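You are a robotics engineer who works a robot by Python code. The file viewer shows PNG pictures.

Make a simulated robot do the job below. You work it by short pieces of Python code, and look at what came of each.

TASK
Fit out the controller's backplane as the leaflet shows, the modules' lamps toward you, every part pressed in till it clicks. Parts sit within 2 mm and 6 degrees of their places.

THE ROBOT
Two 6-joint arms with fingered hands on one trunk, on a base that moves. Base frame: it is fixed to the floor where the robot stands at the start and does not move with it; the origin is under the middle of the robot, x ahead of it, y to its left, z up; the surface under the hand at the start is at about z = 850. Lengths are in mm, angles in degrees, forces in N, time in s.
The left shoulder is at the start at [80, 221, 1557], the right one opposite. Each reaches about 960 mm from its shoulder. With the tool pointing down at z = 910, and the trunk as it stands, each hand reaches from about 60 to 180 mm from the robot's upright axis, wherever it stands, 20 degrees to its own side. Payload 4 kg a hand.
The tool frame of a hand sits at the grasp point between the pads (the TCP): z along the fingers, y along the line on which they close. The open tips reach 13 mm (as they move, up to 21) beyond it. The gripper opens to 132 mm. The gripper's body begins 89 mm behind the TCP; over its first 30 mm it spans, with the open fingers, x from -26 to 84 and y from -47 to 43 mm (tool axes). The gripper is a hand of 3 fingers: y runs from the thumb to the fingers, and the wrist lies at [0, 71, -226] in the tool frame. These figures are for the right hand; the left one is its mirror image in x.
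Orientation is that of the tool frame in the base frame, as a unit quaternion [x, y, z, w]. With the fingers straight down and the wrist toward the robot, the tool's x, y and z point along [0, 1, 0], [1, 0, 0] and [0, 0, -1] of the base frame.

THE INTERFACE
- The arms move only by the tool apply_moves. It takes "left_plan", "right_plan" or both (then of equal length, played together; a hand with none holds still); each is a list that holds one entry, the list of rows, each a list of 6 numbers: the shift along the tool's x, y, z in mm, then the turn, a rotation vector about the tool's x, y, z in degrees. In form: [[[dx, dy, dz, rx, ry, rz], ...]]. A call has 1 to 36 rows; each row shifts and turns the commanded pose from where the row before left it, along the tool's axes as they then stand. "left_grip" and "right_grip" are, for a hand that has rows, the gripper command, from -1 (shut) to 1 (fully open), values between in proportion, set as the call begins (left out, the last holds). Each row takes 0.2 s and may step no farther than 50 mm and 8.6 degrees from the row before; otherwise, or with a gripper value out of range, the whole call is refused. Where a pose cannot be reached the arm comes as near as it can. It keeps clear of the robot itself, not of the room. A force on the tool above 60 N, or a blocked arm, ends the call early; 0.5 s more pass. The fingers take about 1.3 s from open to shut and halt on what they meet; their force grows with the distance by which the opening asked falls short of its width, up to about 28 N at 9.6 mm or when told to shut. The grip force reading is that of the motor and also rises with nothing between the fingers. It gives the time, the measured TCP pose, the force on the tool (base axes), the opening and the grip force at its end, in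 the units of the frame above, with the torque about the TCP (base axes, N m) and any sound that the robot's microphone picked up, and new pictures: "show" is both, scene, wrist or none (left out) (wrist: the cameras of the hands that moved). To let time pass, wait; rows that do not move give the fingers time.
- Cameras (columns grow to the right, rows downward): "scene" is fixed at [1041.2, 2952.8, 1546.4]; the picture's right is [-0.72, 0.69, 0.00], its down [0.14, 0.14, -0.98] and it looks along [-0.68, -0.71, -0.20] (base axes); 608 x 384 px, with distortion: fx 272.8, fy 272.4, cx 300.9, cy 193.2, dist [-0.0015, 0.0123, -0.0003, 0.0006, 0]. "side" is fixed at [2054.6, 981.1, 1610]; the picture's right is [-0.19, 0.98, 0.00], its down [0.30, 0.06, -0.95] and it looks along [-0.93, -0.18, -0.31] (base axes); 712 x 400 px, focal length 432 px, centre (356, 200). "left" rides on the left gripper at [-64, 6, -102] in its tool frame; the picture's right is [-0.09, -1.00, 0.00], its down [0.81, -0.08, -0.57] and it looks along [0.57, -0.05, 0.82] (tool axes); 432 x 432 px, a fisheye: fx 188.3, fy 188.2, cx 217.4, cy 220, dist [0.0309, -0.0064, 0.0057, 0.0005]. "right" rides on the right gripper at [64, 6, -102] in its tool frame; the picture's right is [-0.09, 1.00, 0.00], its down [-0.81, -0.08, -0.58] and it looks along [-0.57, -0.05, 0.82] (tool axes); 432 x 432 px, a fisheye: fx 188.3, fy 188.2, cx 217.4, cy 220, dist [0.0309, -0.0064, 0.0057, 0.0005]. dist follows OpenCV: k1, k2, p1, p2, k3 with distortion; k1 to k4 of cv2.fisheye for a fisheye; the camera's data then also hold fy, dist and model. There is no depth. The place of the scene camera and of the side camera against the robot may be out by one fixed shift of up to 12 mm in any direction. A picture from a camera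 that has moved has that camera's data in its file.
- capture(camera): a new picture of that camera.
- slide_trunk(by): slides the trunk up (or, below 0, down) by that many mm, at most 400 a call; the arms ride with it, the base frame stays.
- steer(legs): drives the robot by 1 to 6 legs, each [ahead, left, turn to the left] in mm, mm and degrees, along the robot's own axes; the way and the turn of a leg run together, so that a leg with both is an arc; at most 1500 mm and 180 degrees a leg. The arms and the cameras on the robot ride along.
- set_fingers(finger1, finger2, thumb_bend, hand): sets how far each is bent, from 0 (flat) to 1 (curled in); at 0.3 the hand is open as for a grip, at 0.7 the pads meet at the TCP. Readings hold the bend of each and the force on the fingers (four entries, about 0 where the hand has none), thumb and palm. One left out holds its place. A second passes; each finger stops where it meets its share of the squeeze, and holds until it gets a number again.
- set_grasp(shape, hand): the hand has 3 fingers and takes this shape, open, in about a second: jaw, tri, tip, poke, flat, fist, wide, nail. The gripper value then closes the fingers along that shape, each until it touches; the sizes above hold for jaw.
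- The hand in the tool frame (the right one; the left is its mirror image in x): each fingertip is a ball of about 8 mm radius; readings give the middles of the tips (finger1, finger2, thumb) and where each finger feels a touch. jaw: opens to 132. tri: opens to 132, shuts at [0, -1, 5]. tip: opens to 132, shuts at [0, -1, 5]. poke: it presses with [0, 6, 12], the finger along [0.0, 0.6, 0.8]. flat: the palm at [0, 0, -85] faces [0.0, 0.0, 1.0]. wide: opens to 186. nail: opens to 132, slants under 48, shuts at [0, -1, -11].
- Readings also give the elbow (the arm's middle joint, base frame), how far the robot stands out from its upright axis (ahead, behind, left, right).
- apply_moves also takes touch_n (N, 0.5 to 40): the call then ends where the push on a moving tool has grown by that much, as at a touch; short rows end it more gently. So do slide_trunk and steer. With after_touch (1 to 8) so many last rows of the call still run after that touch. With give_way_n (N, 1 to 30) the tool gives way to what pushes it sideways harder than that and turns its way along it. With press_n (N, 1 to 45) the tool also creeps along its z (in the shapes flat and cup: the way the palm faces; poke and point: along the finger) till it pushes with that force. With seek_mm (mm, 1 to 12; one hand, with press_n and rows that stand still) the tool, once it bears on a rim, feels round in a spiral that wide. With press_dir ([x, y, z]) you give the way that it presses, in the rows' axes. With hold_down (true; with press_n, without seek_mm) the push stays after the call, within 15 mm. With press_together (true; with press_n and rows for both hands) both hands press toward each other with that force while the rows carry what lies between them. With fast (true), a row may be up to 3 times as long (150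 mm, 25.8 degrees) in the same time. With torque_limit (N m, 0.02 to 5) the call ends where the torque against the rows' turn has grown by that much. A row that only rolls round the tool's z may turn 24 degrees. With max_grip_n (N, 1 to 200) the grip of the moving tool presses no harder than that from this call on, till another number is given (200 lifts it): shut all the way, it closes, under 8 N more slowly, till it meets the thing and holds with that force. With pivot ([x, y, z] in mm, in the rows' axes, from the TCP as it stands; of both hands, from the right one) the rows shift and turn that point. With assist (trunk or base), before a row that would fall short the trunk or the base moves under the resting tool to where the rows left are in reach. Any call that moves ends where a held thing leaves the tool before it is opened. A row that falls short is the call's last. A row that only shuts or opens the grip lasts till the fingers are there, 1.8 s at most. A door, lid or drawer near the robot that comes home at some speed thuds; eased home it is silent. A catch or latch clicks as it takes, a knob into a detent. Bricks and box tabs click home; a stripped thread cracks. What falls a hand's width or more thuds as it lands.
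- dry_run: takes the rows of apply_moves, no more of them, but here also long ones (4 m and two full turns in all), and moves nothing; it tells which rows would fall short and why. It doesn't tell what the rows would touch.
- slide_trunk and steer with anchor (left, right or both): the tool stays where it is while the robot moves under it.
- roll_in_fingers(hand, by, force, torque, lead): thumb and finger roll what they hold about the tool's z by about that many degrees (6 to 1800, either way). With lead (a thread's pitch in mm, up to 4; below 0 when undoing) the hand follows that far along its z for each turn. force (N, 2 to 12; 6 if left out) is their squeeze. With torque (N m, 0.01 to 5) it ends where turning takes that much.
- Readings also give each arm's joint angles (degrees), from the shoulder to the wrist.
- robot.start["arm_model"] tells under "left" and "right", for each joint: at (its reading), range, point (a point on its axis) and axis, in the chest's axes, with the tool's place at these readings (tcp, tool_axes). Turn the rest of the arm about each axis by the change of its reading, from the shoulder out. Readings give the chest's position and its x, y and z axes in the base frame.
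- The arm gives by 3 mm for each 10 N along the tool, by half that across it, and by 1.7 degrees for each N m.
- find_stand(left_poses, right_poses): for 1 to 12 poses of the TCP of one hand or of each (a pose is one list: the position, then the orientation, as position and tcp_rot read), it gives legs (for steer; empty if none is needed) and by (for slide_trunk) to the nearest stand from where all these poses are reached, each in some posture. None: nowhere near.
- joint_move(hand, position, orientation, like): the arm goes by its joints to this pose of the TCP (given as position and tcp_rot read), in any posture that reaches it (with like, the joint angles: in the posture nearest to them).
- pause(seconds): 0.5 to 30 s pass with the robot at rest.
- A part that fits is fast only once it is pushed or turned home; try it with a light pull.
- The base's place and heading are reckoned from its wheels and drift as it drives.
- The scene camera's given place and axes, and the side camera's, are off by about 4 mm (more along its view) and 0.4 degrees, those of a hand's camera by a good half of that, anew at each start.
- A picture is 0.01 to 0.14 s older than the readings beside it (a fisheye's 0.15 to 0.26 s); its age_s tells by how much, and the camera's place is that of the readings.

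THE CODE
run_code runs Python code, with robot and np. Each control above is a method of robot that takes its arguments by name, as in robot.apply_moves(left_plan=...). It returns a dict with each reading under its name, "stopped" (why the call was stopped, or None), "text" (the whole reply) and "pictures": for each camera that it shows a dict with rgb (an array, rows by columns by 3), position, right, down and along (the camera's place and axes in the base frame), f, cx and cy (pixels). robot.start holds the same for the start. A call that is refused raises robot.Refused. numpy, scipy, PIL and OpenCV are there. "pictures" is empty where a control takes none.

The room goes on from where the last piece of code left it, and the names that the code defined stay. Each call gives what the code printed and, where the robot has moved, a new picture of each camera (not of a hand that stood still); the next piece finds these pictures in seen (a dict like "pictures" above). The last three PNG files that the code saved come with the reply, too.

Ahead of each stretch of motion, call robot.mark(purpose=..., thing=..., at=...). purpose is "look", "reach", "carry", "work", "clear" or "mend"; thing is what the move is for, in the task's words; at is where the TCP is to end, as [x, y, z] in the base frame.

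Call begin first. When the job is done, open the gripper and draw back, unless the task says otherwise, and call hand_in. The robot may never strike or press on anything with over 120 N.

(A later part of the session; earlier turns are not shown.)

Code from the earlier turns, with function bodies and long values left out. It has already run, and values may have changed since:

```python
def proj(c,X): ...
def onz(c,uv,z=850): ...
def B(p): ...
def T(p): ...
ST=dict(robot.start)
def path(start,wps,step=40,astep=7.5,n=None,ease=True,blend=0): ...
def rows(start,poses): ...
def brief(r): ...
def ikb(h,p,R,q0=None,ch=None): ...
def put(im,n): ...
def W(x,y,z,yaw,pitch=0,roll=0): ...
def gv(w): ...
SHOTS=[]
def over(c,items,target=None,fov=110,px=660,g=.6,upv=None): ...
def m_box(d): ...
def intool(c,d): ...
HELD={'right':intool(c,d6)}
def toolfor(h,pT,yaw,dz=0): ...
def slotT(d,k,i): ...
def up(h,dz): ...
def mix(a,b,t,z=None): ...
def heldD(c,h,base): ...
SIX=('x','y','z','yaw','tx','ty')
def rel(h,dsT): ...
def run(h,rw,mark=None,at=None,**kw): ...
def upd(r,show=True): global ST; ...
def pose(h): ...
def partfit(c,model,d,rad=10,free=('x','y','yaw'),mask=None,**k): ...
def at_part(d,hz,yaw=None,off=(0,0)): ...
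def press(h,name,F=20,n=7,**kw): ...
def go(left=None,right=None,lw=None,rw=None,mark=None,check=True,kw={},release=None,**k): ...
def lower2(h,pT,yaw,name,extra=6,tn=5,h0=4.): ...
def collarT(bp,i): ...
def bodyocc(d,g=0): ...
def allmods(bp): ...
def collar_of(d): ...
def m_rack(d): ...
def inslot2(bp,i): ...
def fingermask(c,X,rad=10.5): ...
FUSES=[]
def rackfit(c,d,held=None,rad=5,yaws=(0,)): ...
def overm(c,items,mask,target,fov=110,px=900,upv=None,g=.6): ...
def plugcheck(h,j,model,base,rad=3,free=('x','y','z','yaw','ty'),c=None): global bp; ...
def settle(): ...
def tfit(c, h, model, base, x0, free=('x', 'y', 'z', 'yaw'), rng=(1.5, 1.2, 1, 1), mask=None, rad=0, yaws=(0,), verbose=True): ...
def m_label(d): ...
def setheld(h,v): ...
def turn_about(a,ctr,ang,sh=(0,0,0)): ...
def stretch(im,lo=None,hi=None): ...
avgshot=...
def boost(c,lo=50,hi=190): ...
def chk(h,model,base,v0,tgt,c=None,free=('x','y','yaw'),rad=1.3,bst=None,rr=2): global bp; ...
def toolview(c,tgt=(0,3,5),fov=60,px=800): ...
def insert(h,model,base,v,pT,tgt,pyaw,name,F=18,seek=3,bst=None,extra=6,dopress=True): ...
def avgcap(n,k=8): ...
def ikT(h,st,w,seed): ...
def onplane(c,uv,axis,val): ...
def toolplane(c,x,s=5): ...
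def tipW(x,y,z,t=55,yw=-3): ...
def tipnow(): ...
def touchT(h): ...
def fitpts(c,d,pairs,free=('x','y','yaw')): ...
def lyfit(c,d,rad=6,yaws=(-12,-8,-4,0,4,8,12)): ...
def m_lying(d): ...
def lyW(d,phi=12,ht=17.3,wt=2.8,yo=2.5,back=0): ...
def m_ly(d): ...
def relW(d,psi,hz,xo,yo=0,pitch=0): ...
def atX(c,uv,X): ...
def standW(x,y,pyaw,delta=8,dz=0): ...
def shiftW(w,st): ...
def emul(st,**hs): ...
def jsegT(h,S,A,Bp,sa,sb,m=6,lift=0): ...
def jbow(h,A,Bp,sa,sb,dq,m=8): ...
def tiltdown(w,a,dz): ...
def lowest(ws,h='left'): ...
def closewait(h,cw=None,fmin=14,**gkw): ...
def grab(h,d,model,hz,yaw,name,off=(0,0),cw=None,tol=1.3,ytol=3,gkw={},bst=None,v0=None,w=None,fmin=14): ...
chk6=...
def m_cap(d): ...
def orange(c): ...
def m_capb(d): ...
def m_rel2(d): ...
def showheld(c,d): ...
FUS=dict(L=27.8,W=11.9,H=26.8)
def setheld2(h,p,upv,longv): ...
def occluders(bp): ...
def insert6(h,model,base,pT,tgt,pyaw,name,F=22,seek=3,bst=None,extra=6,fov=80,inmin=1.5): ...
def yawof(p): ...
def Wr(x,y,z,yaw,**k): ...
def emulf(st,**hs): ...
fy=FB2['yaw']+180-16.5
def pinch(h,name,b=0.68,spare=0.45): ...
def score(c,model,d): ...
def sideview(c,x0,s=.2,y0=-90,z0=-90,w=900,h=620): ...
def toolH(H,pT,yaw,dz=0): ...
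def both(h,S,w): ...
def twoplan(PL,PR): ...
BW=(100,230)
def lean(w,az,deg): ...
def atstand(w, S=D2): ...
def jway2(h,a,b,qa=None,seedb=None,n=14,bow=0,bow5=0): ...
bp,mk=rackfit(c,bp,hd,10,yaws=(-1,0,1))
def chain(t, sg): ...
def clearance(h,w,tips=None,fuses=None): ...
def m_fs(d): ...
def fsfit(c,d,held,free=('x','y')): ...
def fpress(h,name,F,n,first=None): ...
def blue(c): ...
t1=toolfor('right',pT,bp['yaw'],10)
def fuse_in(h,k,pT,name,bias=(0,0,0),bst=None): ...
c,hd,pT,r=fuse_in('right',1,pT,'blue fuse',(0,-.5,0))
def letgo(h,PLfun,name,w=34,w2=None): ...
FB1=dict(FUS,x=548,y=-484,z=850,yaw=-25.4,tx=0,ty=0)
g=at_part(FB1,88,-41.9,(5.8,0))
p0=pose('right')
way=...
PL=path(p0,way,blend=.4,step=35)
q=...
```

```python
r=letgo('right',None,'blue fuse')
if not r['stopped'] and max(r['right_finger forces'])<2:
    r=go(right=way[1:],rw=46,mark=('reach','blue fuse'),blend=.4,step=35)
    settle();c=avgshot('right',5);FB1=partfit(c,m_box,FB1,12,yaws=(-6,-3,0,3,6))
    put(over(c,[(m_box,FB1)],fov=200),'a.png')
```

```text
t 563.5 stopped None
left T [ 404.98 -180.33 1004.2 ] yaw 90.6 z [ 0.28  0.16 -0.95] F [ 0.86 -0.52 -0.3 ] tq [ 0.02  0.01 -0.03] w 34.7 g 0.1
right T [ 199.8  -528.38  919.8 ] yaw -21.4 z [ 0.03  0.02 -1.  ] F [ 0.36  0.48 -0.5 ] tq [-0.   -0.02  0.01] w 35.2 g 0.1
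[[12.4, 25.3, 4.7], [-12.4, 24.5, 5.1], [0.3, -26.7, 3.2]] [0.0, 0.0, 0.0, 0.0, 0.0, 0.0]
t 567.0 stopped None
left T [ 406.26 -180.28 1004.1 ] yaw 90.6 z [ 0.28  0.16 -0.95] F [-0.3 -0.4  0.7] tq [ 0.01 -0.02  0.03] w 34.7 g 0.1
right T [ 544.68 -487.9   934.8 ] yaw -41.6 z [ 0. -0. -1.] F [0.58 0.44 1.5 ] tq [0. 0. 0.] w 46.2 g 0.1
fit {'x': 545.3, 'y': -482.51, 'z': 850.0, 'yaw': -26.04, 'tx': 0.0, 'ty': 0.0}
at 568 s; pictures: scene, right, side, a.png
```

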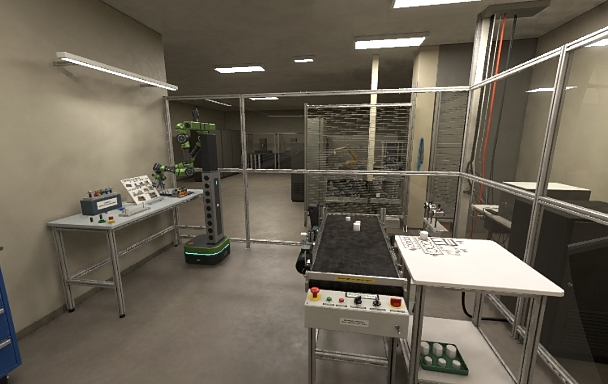

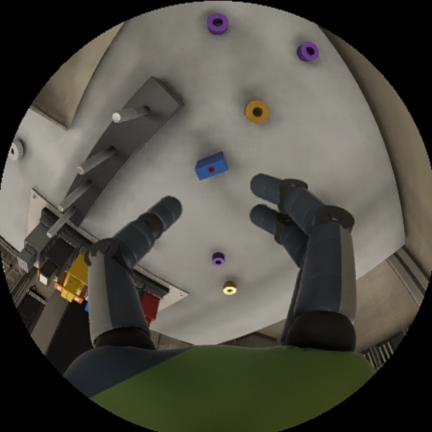

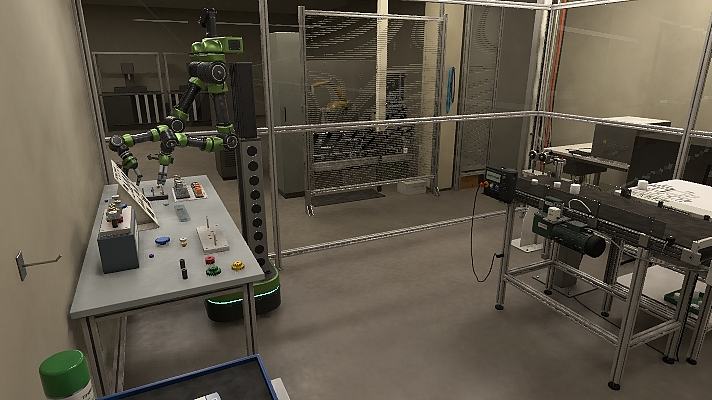

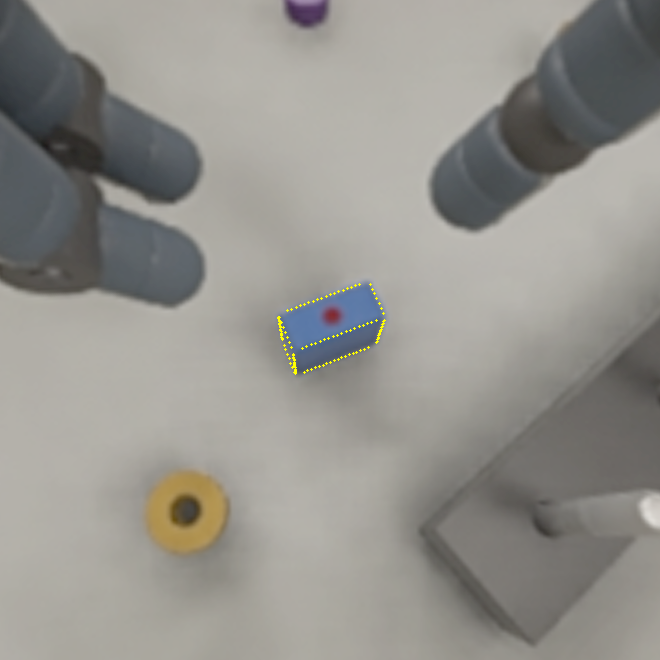

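```python
tg=at_part(FB1,26.5,FB1['yaw']-16.8,(5.8,0))
for uv in [(117,117),(82,168),(54,234)]:
    p=T(onz(c,uv,935));q=tg[1].T@(B(p)-tg[0]);print(p.round(),'in tool',q.round())
ok=all(np.hypot(*(tg[1].T@(onz(c,uv,935)-tg[0])-[0,-52,0])[:2])>24 for uv in [(117,117),(82,168),(54,234)])
if ok:
    r=go(right=[mix(pose('right'),tg,1,905),tg],mark=('reach','blue fuse'),step=12,kw=dict(touch_n=5))
    settle();c=avgshot('right',5);FB1=partfit(c,m_box,FB1,4,yaws=(0,),st=.8);o=intool(c,FB1);print(o,ST['right_fingertips'])
    put(over(c,[(m_box,FB1)],fov=90),'a.png')
```

```text
[ 552. -408.  935.] in tool [ 65. -46. -58.]
[ 508. -402.  935.] in tool [ 39. -82. -58.]
[ 421. -395.  935.] in tool [ -14. -151.  -58.]
t 570.8 stopped None
left T [ 405.9  -180.26 1004.2 ] yaw 90.6 z [ 0.28  0.16 -0.95] F [ 0.8 -0.1 -0.1] tq [-0.    0.01 -0.01] w 34.7 g 0.0
right T [ 539.87 -486.8   877.3 ] yaw -43.2 z [ 0. -0. -1.] F [-0.84 -0.62  0.2 ] tq [-0.01 -0.    0.04] w 46.2 g 0.0
fit {'x': 544.77, 'y': -482.51, 'z': 850.0, 'yaw': -25.8, 'tx': 0.0, 'ty': 0.0}
(array([ 5.94,  0.36, 27.56]), array([[ 0.3 ,  0.95,  0.  ],
       [ 0.95, -0.3 ,  0.  ],
       [ 0.  ,  0.  , -1.  ]])) [[12.2, 30.7, 4.5], [-11.7, 30.8, 5.1], [-0.1, -32.0, 4.3]]
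at 571 s; pictures: scene, right, side, a.png
```

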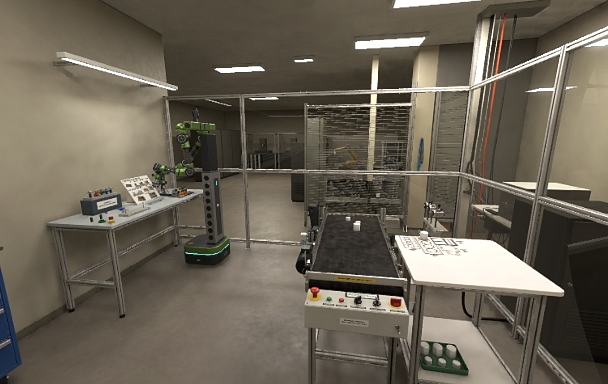

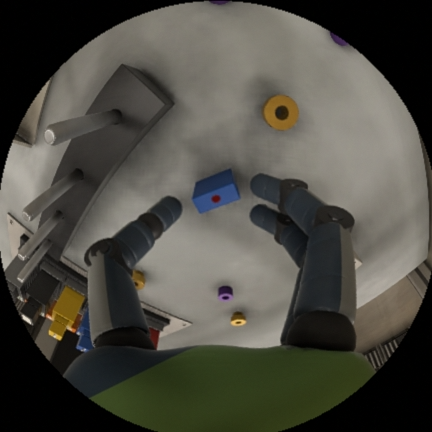

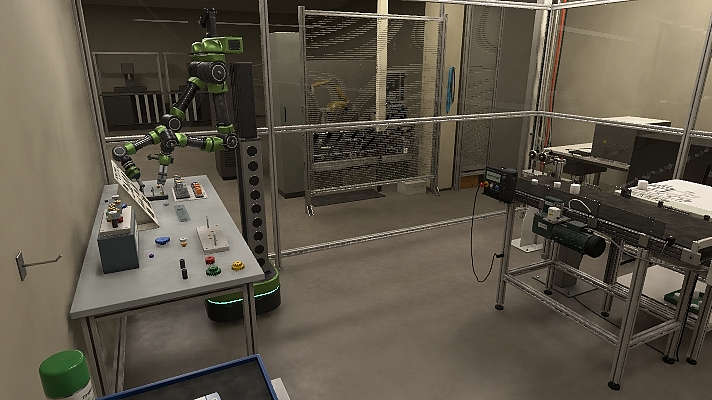

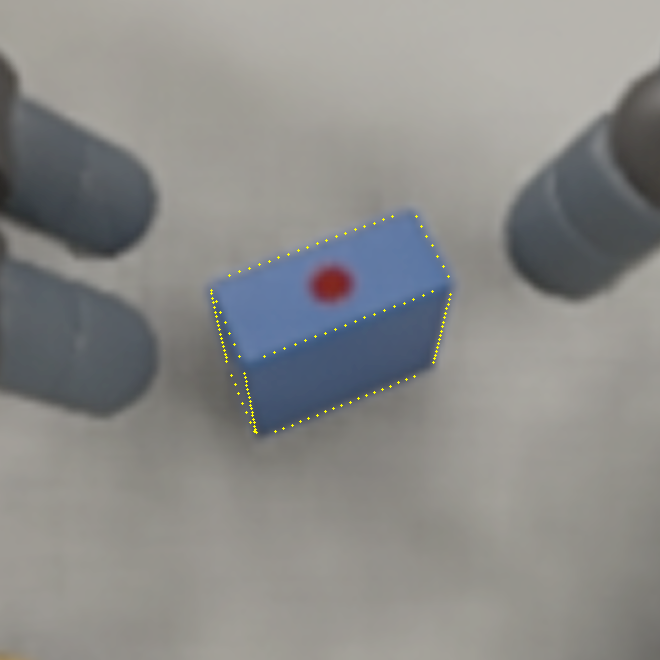

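```python
run('right',[[0,0.3,2.0,0,0,0]],mark=('reach','blue fuse'))
closewait('right',None,fmin=15,mark=('reach','blue fuse'))
c=avgshot('right',5)
v,hh,cu,dd=tfit(c,'right',m_box,FUS,[5.3,2.3,23,-70.5,-1,4],free=SIX,rad=3,yaws=(-4,0,4));print(hh[0],hh[1].round(3).tolist());HELD['right']=hh
put(over(c,[(m_box,heldD(c,'right',FUS))],fov=70),'a.png')
```

```text
t 572.1 stopped None
left T [ 406.04 -180.24 1004.2 ] yaw 90.6 z [ 0.28  0.16 -0.95] F [-0.26  0.32  1.2 ] tq [ 0.02  0.01 -0.01] w 34.7 g 0.0
right T [ 539.97 -486.    876.1 ] yaw -43.1 z [ 0. -0. -1.] F [-0.12 -0.16 -1.  ] tq [ 0.01 -0.02  0.  ] w 46.2 g 0.1
t 574.0 stopped None
left T [ 406.04 -180.24 1004.2 ] yaw 90.6 z [ 0.28  0.16 -0.95] F [-0.08  0.56  0.6 ] tq [-0.01 -0.02  0.02] w 34.7 g 0.0
right T [ 540.17 -486.4   875.9 ] yaw -43.1 z [ 0.  0. -1.] F [-0.76  0.82 -0.1 ] tq [-0.    0.03 -0.01] w 20.1 g 14.2
[[12.1, 21.5, 5.0], [-12.2, 6.7, 4.8], [0.1, -22.6, 3.9]] [0.0, 0.1, 0.0, 0.0, 0.0, 0.0] None
[[11.4, 22.4, 4.9], [-11.7, -6.8, -2.3], [-0.2, -13.9, 0.8]] [16.2, 0.1, 0.0, 0.0, 19.5, 0.1] [[9.5, 16.9, 4.1], None, [0.5, -8.5, 0.6]]
in tool [  6.26   0.11  24.7  -71.28   0.19   1.36] {}
[ 6.26  0.11 24.7 ] [[0.321, 0.947, 0.004], [0.947, -0.321, 0.024], [0.024, -0.003, -1.0]]
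at 575 s; pictures: scene, right, side, a.png
```

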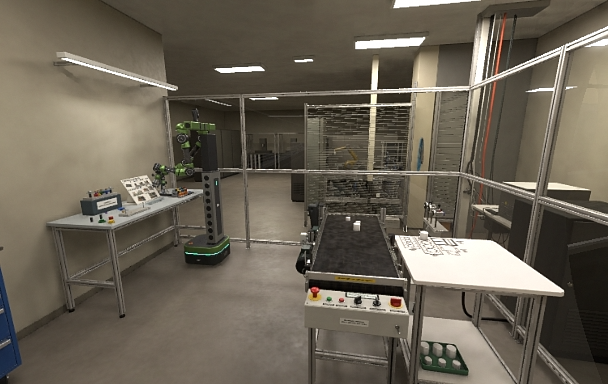

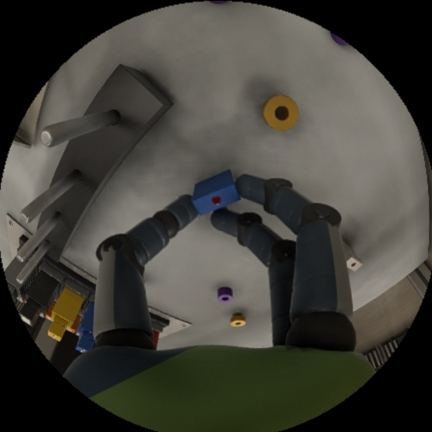

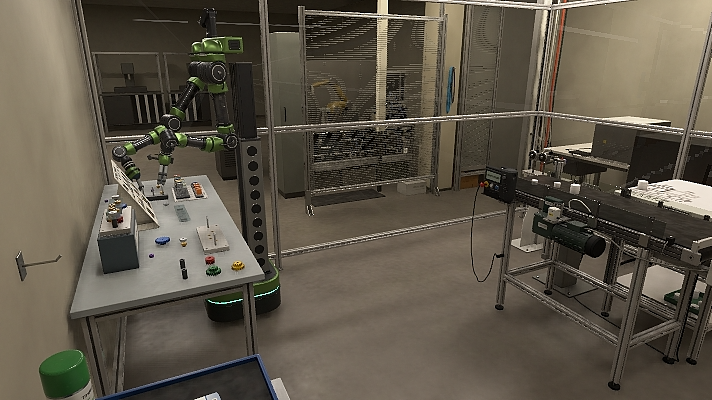

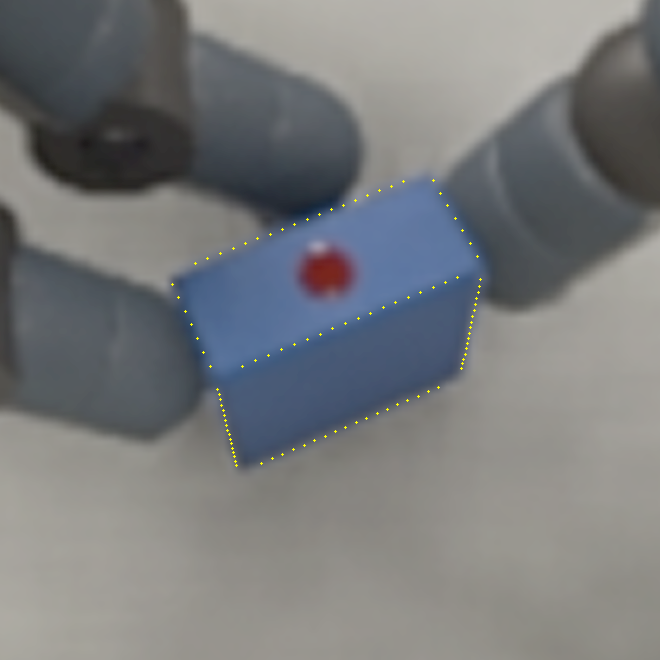

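```python
settle();c=avgshot('right',5);print(ST['right_fingertips'],ST['right_finger forces'])
v,hh,cu,dd=tfit(c,'right',m_box,FUS,[5.3,2.3,23,-70.5,-1,4],free=SIX,rad=3,yaws=(-4,0,4));print(hh[0],hh[1].round(3).tolist());HELD['right']=hh
put(over(c,[(m_box,heldD(c,'right',FUS))],fov=70),'b.png')
FW2=dict(FUS,x=580,y=-632,z=850,yaw=97,tx=0,ty=0)
pT=slotT(bp,'f',2);t1=toolfor('right',pT,bp['yaw'],30)
clearance('right',toolfor('right',pT,bp['yaw'],-9))
way=[up('right',55),lean(W(470,-505,972,-43),25,5),lean(W(340,-530,982,-42),30,10),lean(W(235,-550,972,-32),40,9),t1]
if ST['right_finger forces'][4]>15:
    r=go(right=way,mark=('carry','blue fuse'),blend=.4,step=35)
    if r:
        settle();c=avgshot('right',5);print(ST['right_fingertips'],ST['right_finger forces'])
        v2,hh2,cu,dd=tfit(blue(c),'right',m_box,FUS,v,free=SIX,rng=(1.3,1,1))
        c,hd,pT=chk6('right',m_box,FUS,lambda b:slotT(b,'f',2),c=c,rr=4,free=('x','y','yaw'),fov=100)
```

```text
[[11.4, 22.4, 4.9], [-12.3, -8.0, -1.1], [-0.2, -13.9, 0.8]] [16.5, 0.1, 0.1, 0.1, 20.5, 0.0]
in tool [  4.84   1.83  23.95 -69.99  -0.91   6.64] {}
[ 4.84  1.83 23.95] [[0.34, 0.939, 0.054], [0.933, -0.344, 0.103], [0.116, 0.016, -0.993]]
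  f1 {'rim2': 4.6, 'm5': 9.3, 'rim3': 13.4}
  f2 {'rim2': 6.4, 'rim3': 7.0, 'rim1': 26.6}
  th {'rim2': 4.2, 'rim1': 14.0, 'f1': 14.2}
t 579.2 stopped None
left T [ 406.38 -181.12 1004.4 ] yaw 90.6 z [ 0.28  0.16 -0.95] F [-0.1  0.7 -0.4] tq [ 0.   -0.01  0.02] w 34.7 g 0.1
right T [ 203.5  -556.49  925.3 ] yaw -21.3 z [ 0.11  0.02 -0.99] F [-0.8 -0.4 -0.1] tq [-0.01 -0.02  0.03] w 15.5 g 28.2
[[12.7, 22.0, 4.2], [-12.0, -8.8, -1.3], [0.1, -14.6, 2.1]] [17.3, 0.0, 0.0, 0.0, 20.4, 0.1]
in tool [  6.33   1.45  25.14 -71.31   2.04   5.35] {}
held {'x': 208.61, 'y': -550.22, 'z': 902.4, 'yaw': -2.36, 'tx': 0.13, 'ty': 0.16} [ 5.95  0.9  23.92]
rack {'x': 296.71, 'y': -451.49, 'z': 874.91, 'yaw': -1.09}
to go [ -0.81  -0.59 -29.09] dyaw 1.2647824387134534
at 580 s; pictures: scene, right, side, b.png, a.png
```

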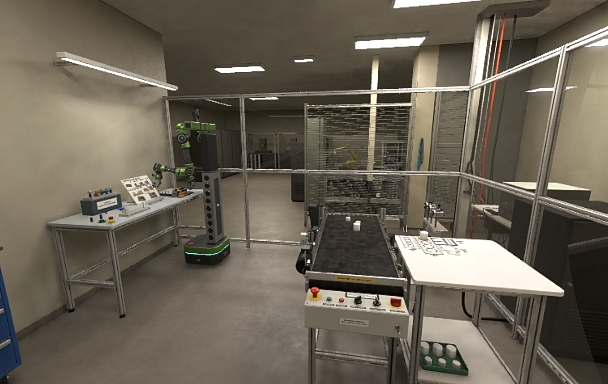

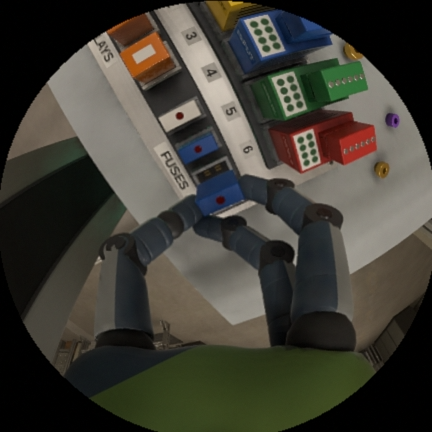

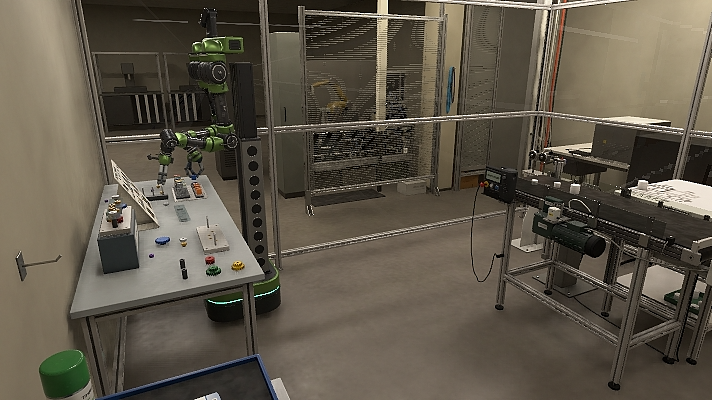

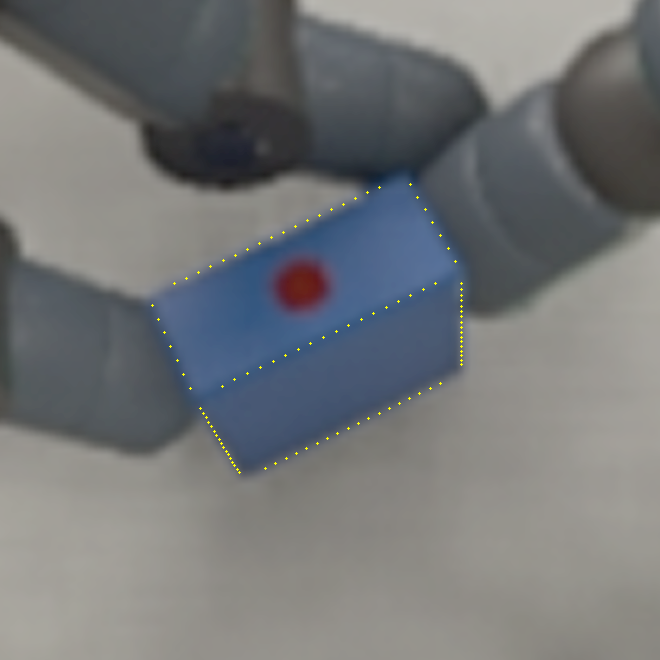

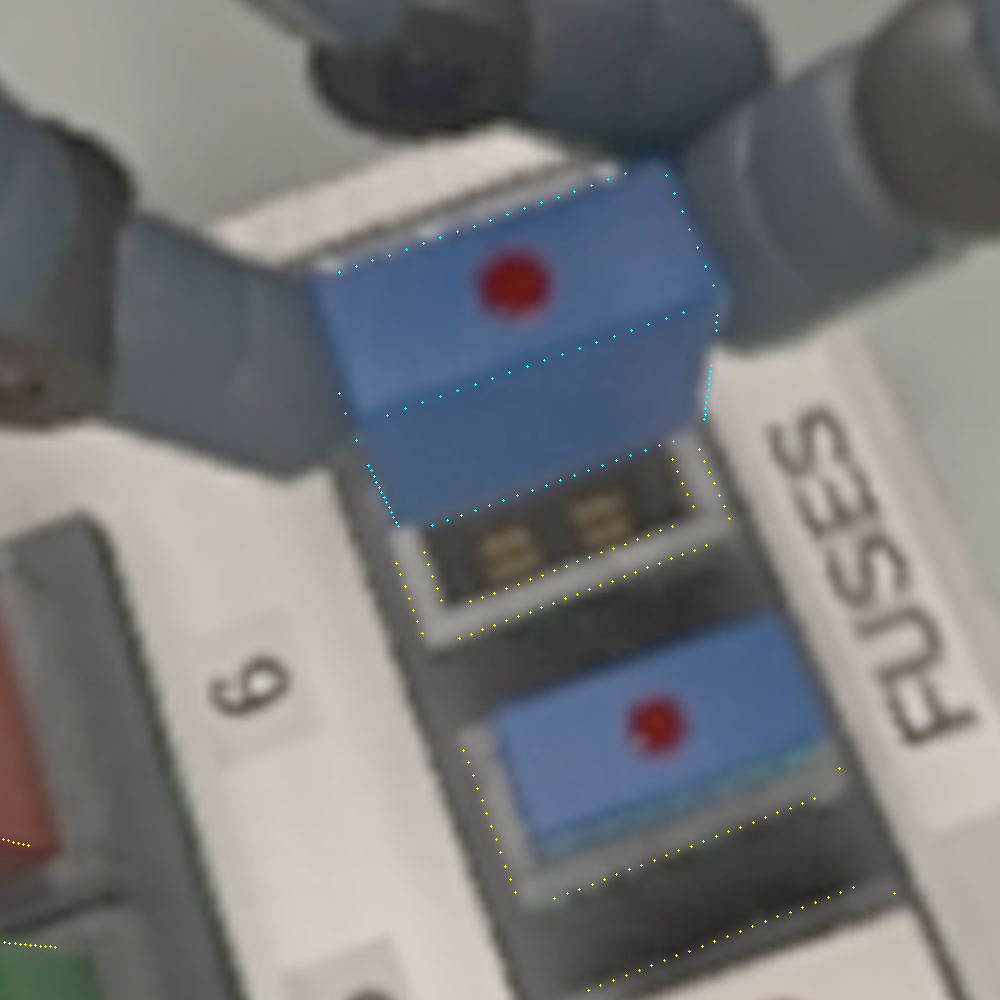

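```python
v,hh,cu,dd=tfit(c,'right',m_box,FUS,[5.9,1.2,23.9,-71,-0.3,5.0],free=('x','y','yaw'),rng=(1.2,1,1));HELD['right']=hh
t1=toolfor('right',pT,bp['yaw'],9)
r=go(right=[t1],mark=('carry','blue fuse'),step=12)
settle();c,hd,pT=chk6('right',m_box,FUS,lambda b:slotT(b,'f',2),free=('x','y','yaw'),fov=80)
e=pT-[hd['x'],hd['y'],hd['z']]
if np.hypot(*e[:2])<2.5: c,hd,pT,r=fuse_in('right',2,pT,'blue fuse',(0,-.2,0))
```

```text
in tool [  6.3    1.27  23.9  -70.18  -0.3    5.  ] {}
t 580.6 stopped None
left T [ 406.44 -181.04 1004.3 ] yaw 90.6 z [ 0.28  0.16 -0.95] F [0.98 0.64 0.  ] tq [ 0.04  0.01 -0.02] w 34.7 g 0.1
right T [ 203.66 -555.11  906.8 ] yaw -20.8 z [ 0.09  0.   -1.  ] F [ 0.48  0.64 -0.8 ] tq [-0.   -0.04 -0.04] w 15.2 g 28.4
held {'x': 208.8, 'y': -549.94, 'z': 883.28, 'yaw': -2.14, 'tx': 0.0, 'ty': -0.13} [ 5.93  1.35 23.89]
rack {'x': 297.35, 'y': -450.88, 'z': 874.59, 'yaw': -1.15}
to go [ -0.45  -0.18 -10.28] dyaw 0.9923801295556274
t 583.1 stopped stopped in row 7 (right hand): the force on the tool changed by as much as was asked; the commanded pose now lies on the row's line, as far along as the tool got
left T [ 406.3  -181.06 1004.3 ] yaw 90.6 z [ 0.28  0.16 -0.95] F [-0.72  0.04 -0.5 ] tq [-0.03 -0.02  0.  ] w 34.7 g 0.0
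right T [ 201.82 -555.73  894.1 ] yaw -19.8 z [ 0.09  0.01 -1.  ] F [-0.08  0.56 -1.2 ] tq [ 0.03  0.04 -0.01] w 14.5 g 28.3
  >> stopped in row 7 (right hand): the force on the tool changed by as much as was asked; the commanded pose now lies on the row's line, as far along as the tool got
went down 12.7 of gap 10.3
held {'x': 207.74, 'y': -550.31, 'z': 870.19, 'yaw': -1.05, 'tx': 0.05, 'ty': 0.06} [ 6.2   1.22 23.89]
rack {'x': 296.67, 'y': -450.56, 'z': 874.76, 'yaw': -0.98}
to go [0.21 0.25 2.97] dyaw 0.0668356579194409
t 585.1 stopped None
left T [ 405.2  -180.87 1003.8 ] yaw 90.6 z [ 0.28  0.16 -0.95] F [ 0.1  0.3 -0.7] tq [0.01 0.01 0.03] w 34.7 g 0.0
right T [ 203.   -556.49  886.2 ] yaw -19.9 z [ 0.09  0.01 -1.  ] F [-3.  -1.5 14.6] tq [0.09 0.03 0.  ] w 15.0 g 27.9
  >> heard: snap
sank 7.5 [-2.13, 0.89, 9.9]
[[11.6, 21.4, 3.8], [-12.1, -9.6, -1.5], [0.6, -15.5, 1.8]] [21.2, 0.0, 0.0, 0.0, 27.2, 0.1]
held {'x': 207.71, 'y': -551.57, 'z': 863.36, 'yaw': -1.06, 'tx': 0.27, 'ty': -0.14} [ 4.91  0.65 23.79]
rack {'x': 297.35, 'y': -451.82, 'z': 875.02, 'yaw': -1.08}
to go [ 0.76  0.41 10.06] dyaw -0.019001233293536757
at 585 s; pictures: scene, right, side, a.png
```

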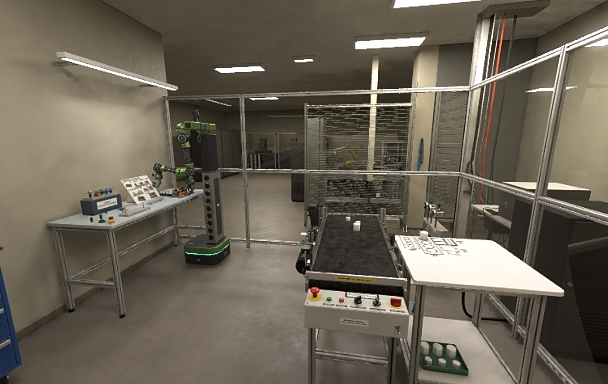

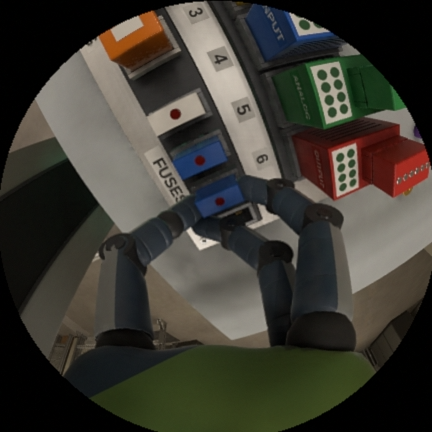

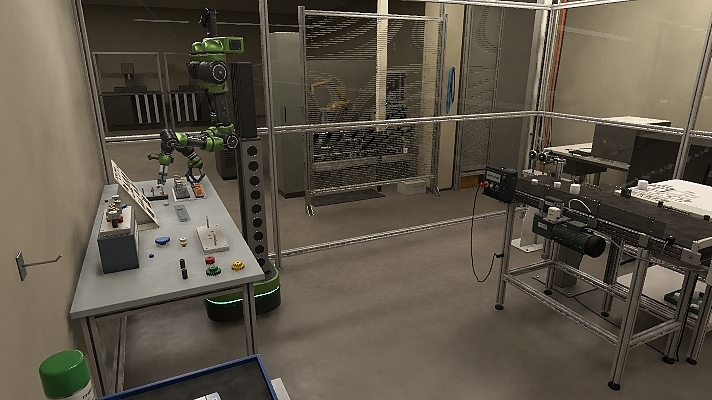

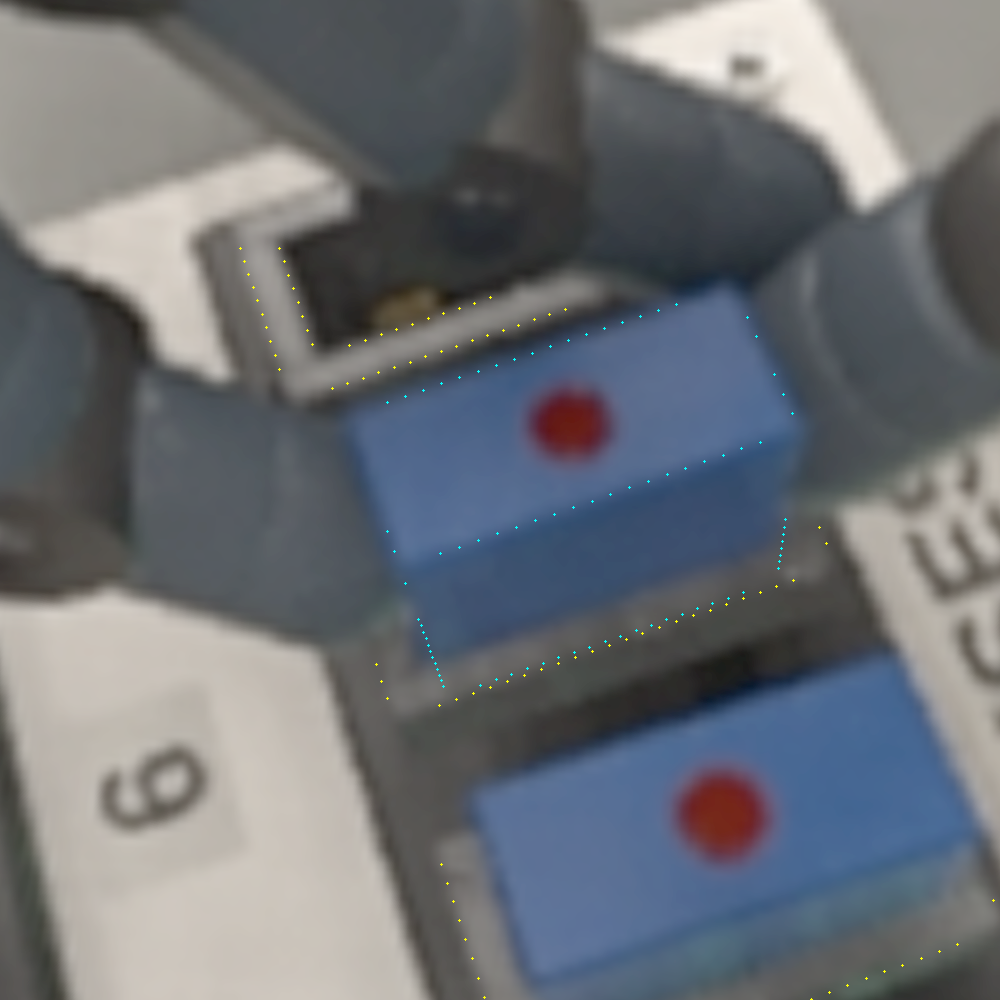

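```python
FUSES[:]=[0,1,2]
cand=[s for s in SHOTS[-12:] if abs(T(s['tool'][0])[0]-540)<10 and T(s['tool'][0])[2]<880]
s=cand[-1]
FW2=partfit(boost(s,70,220),m_box,dict(FUS,x=580,y=-632,z=850,yaw=97,tx=0,ty=0),14,yaws=(-12,-6,0,6,12))
put(over(boost(s,40,220),[(m_box,FW2)],fov=110),'a.png')
fy=FW2['yaw']-180-16.8
g=at_part(FW2,80,fy,(5.8,0));p0=pose('right')
way=[lean(W(230,-580,960,-30),40,8),lean(W(330,-610,968,-55),25,6),W(470,-630,955,(fy-55)/2-8),g]
PL=path(p0,[(p0[0]+[0,0,38],p0[1])]+way,blend=.4,step=35);q=ST['right_joint angles']
for w in PL: q,e=ikb('right',*w,q0=q);print(T(w[0]).round(),round(yawof(w)),q.round(),round(e))
print(robot.dry_run(right_plan=[rows(p0,PL)])['text'][:200])
print(ikb('right',*at_part(FW2,25,fy,(5.8,0)),q0=q))
```

```text
code45:26: RuntimeWarning: Mean of empty slice.
  sc=np.sqrt(np.clip(v,0,2.5)).mean(1);j=sc.argmax()
numpy/_core/_methods.py:136: RuntimeWarning: invalid value encountered in divide
  ret = um.true_divide(
Traceback (most recent call last):
  File "code264", line 4, in <module>
    FW2=partfit(boost(s,70,220),m_box,dict(FUS,x=580,y=-632,z=850,yaw=97,tx=0,ty=0),14,yaws=(-12,-6,0,6,12))
  File "code45", line 30, in partfit
    e=coarse(c,model,d,rad,mask=mask,**k) if rad else d
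      ~~~~~~^^^^^^^^^^^^^^^^^^^^^^^^^^^^^
  File "code45", line 28, in coarse
    return dict(d,x=d['x']+best[1][0],y=d['y']+best[1][1],z=d['z']+best[1][2],yaw=d['yaw']+best[2])
                           ~~~~^^^
IndexError: tuple index out of range
at 585 s; pictures: none, as the robot has not moved
```

```python
p=T(onz(s,(353,264),876.8));print(p)
FW2=dict(FUS,x=p[0],y=p[1],z=850,yaw=97,tx=0,ty=0)
s2={k:v for k,v in s.items() if k!='tips'}
put(over(boost(s2,40,220),[(m_box,FW2)],fov=110),'a.png')
fy=FW2['yaw']-180-16.8
g=at_part(FW2,80,fy,(5.8,0));p0=pose('right')
way=[lean(W(230,-580,960,-30),40,8),lean(W(330,-610,968,-55),25,6),W(470,-630,955,(fy-55)/2-8),g]
PL=path(p0,[(p0[0]+[0,0,38],p0[1])]+way,blend=.4,step=35);q=ST['right_joint angles']
for w in PL: q,e=ikb('right',*w,q0=q);print(T(w[0]).round(),round(yawof(w)),q.round(),round(e))
print(robot.dry_run(right_plan=[rows(p0,PL)])['text'][:200])
print(ikb('right',*at_part(FW2,25,fy,(5.8,0)),q0=q))
```

```text
[ 583.34 -632.34  876.8 ]
[ 203. -556.  903.] -20 [ -36.  -25.    0.  112.   31. -105.   59.] 0
[ 209. -562.  932.] -22 [ -33.  -26.    0.  117.   32. -109.   60.] 0
[ 226. -576.  954.] -29 [ -24.  -27.    0.  121.   35. -111.   58.] 0
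[ 251. -586.  962.] -35 [ -18.  -25.    0.  121.   36. -112.   59.] 0
[ 279. -595.  964.] -42 [ -13.  -22.    0.  119.   37. -112.   63.] 0
[ 308. -603.  966.] -49 [  -9.  -18.    0.  117.   38. -112.   67.] 0
[ 337. -611.  967.] -56 [  -7.  -15.    0.  114.   39. -110.   72.] 0
[ 369. -616.  964.] -63 [  -5.  -11.    0.  110.   40. -108.   77.] 0
[ 401. -620.  961.] -70 [  -4.   -6.    0.  105.   41. -105.   82.] 0
[ 433. -625.  958.] -77 [  -3.   -2.    0.  100.   41. -102.   87.] 0
[ 465. -629.  955.] -84 [ -2.   2.   0.  95.  40. -98.  92.] 0
[ 497. -630.  949.] -89 [ -2.   7.   0.  89.  40. -94.  94.] 0
[ 529. -631.  941.] -93 [ -1.  11.   0.  82.  40. -90.  96.] 0
[ 562. -631.  934.] -98 [ -1.  16.   0.  75.  40. -85.  97.] 0
[ 578. -631.  930.] -100 [ -1.  18.   0.  71.  40. -82.  98.] 0
every row is in reach
right fingertips at the last pose, as now bent (base frame): [[-174.0, -861.0, 919.0], [-157.0, -825.0, 924.0], [-147.0, -834.0, 921.0]]
(array([ -1.4 ,  20.27,   0.  ,  57.86,  41.  , -74.05,  90.79]), 6.475030427992294e-13)
at 585 s; pictures: scene, side, a.png
```

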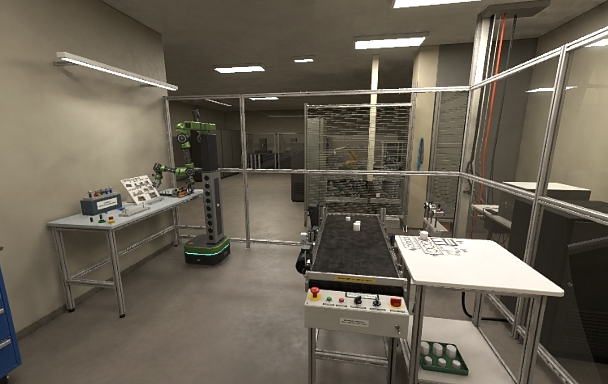

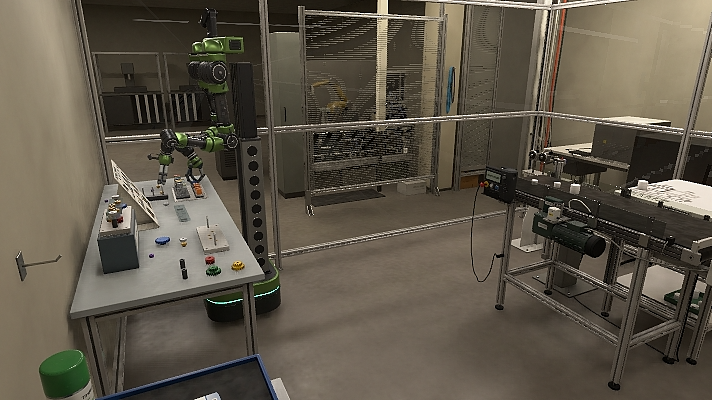

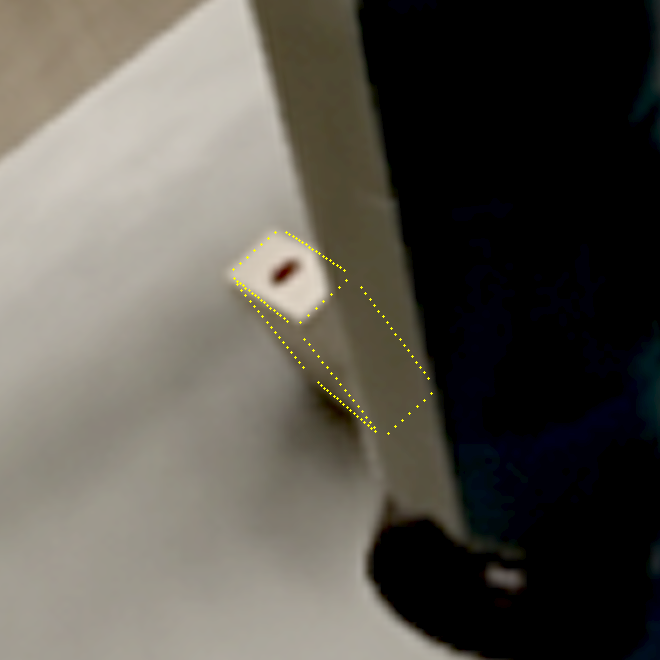

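```python
r=letgo('right',None,'blue fuse')
if not r['stopped'] and max(r['right_finger forces'])<2:
    r=go(right=way,rw=46,mark=('reach','white fuse'),blend=.4,step=35)
    settle();c=avgshot('right',5);FW2=partfit(boost(c,*BW),m_box,FW2,10,yaws=(-9,-6,-3,0,3,6,9));print(ST['stands out'])
    put(over(boost(c,60,230),[(m_box,FW2)],fov=100),'a.png')
```

```text
t 586.8 stopped None
left T [ 405.94 -181.04 1003.8 ] yaw 90.6 z [ 0.28  0.16 -0.95] F [0.12 0.16 0.1 ] tq [0.02 0.01 0.  ] w 34.7 g 0.1
right T [ 199.02 -557.64  917.6 ] yaw -19.7 z [ 0.09  0.01 -1.  ] F [-0.04 -0.22  0.4 ] tq [-0.02  0.01  0.  ] w 33.5 g 0.1
[[11.5, 25.4, 4.3], [-12.0, 24.4, 5.0], [0.5, -26.8, 4.1]] [0.0, 0.0, 0.1, 0.1, 0.0, 0.0]
t 590.2 stopped None
left T [ 406.08 -181.02 1003.8 ] yaw 90.6 z [ 0.28  0.16 -0.95] F [ 0.82  0.26 -0.6 ] tq [-0.02  0.   -0.03] w 34.7 g 0.0
right T [ 578.11 -631.18  929.5 ] yaw -99.7 z [ 0.  0. -1.] F [ 0.36  0.48 -0.3 ] tq [ 0.   -0.03 -0.02] w 45.0 g 0.1
fit {'x': 577.45, 'y': -632.31, 'z': 850.0, 'yaw': 101.66, 'tx': 0.0, 'ty': 0.0}
[669.0, 290.0, 405.0, 294.0]
at 591 s; pictures: scene, right, side, a.png
```

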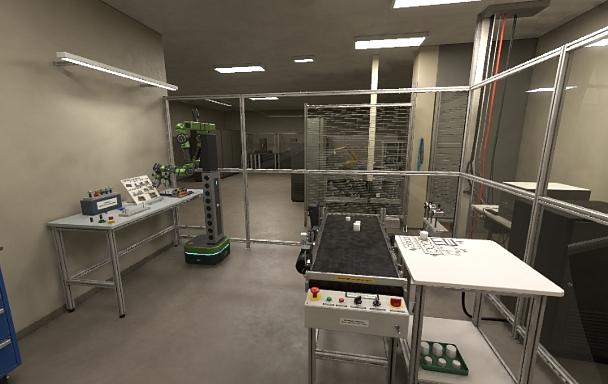

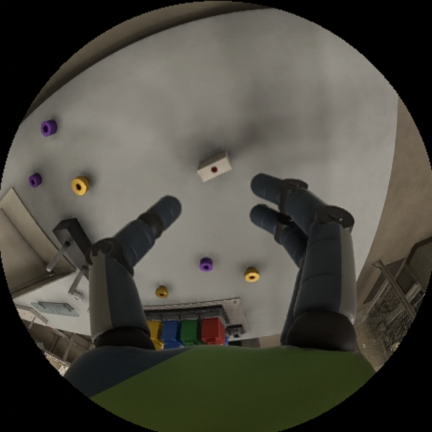

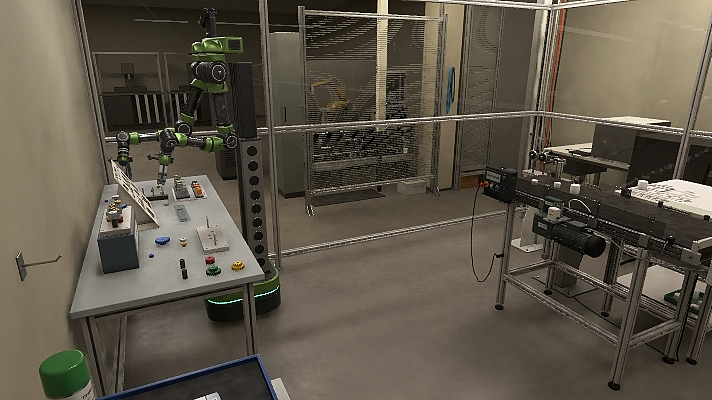

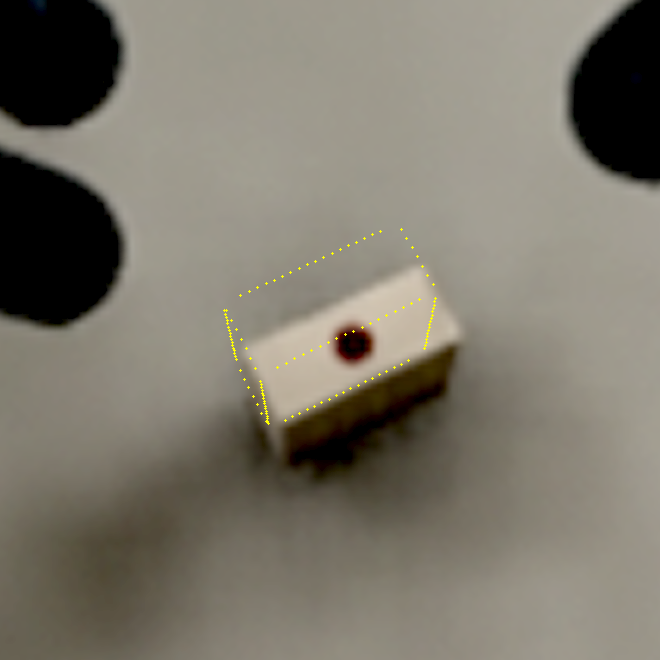

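```python
def dot(c,guess,rad=14):
    u=proj(c,np.asarray(guess)[None])[0];im=c['rgb'].astype(float);yy,xx=np.mgrid[:432,:432]
    red=np.clip((im[...,0]-(im[...,1]+im[...,2])/2)/(im.mean(-1)+10)-.25,0,None)*(np.hypot(xx-u[0],yy-u[1])<rad)
    return np.array([(xx*red).sum(),(yy*red).sum()])/red.sum()
uv=dot(c,B([FW2['x'],FW2['y'],876.8]));p=T(onz(c,uv,876.8));print(uv,p)
FW2=partfit(boost(c,60,200),m_box,dict(FW2,x=p[0],y=p[1]),1.5,yaws=(-4,-2,0,2,4),st=.5)
put(over(boost(c,60,230),[(m_box,FW2)],fov=100),'b.png')
if np.hypot(FW2['x']-p[0],FW2['y']-p[1])<1.8:
    tg=at_part(FW2,25.6,FW2['yaw']-180-16.8,(5.8,0))
    r=go(right=[mix(pose('right'),tg,1,903),tg],mark=('reach','white fuse'),step=12,kw=dict(touch_n=5))
    settle();c=avgshot('right',5);p=T(onz(c,dot(c,B([FW2['x'],FW2['y'],876.8]),18),876.8));print(p)
    FW2=partfit(boost(c,60,200),m_box,dict(FW2,x=p[0],y=p[1]),1.5,yaws=(0,),st=.5);o=intool(c,FW2);print(o,ST['right_fingertips'])
    put(over(boost(c,40,220),[(m_box,FW2)],fov=90),'a.png')
```

```text
[213.84 169.21] [ 584.99 -631.07  876.8 ]
fit {'x': 585.07, 'y': -630.94, 'z': 850.0, 'yaw': 101.52, 'tx': 0.0, 'ty': 0.0}
t 593.5 stopped None
left T [ 406.3  -181.06 1003.6 ] yaw 90.6 z [ 0.28  0.16 -0.95] F [-0.02  0.14  0.5 ] tq [ 0.02 -0.04 -0.01] w 34.7 g 0.1
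right T [ 580.01 -629.97  875.1 ] yaw -95.5 z [-0. -0. -1.] F [ 0.1 -0.7 -0.2] tq [-0.02  0.01  0.  ] w 45.0 g 0.0
[ 584.15 -631.45  876.8 ]
fit {'x': 584.23, 'y': -631.5, 'z': 850.0, 'yaw': 101.29, 'tx': 0.0, 'ty': 0.0}
(array([ 4.11,  0.86, 25.73]), array([[-0.29, -0.96, -0.  ],
       [-0.96,  0.29,  0.  ],
       [-0.  ,  0.01, -1.  ]])) [[10.8, 30.8, 5.3], [-12.2, 30.1, 4.8], [-0.4, -32.6, 5.0]]
at 594 s; pictures: scene, right, side, b.png, a.png
```

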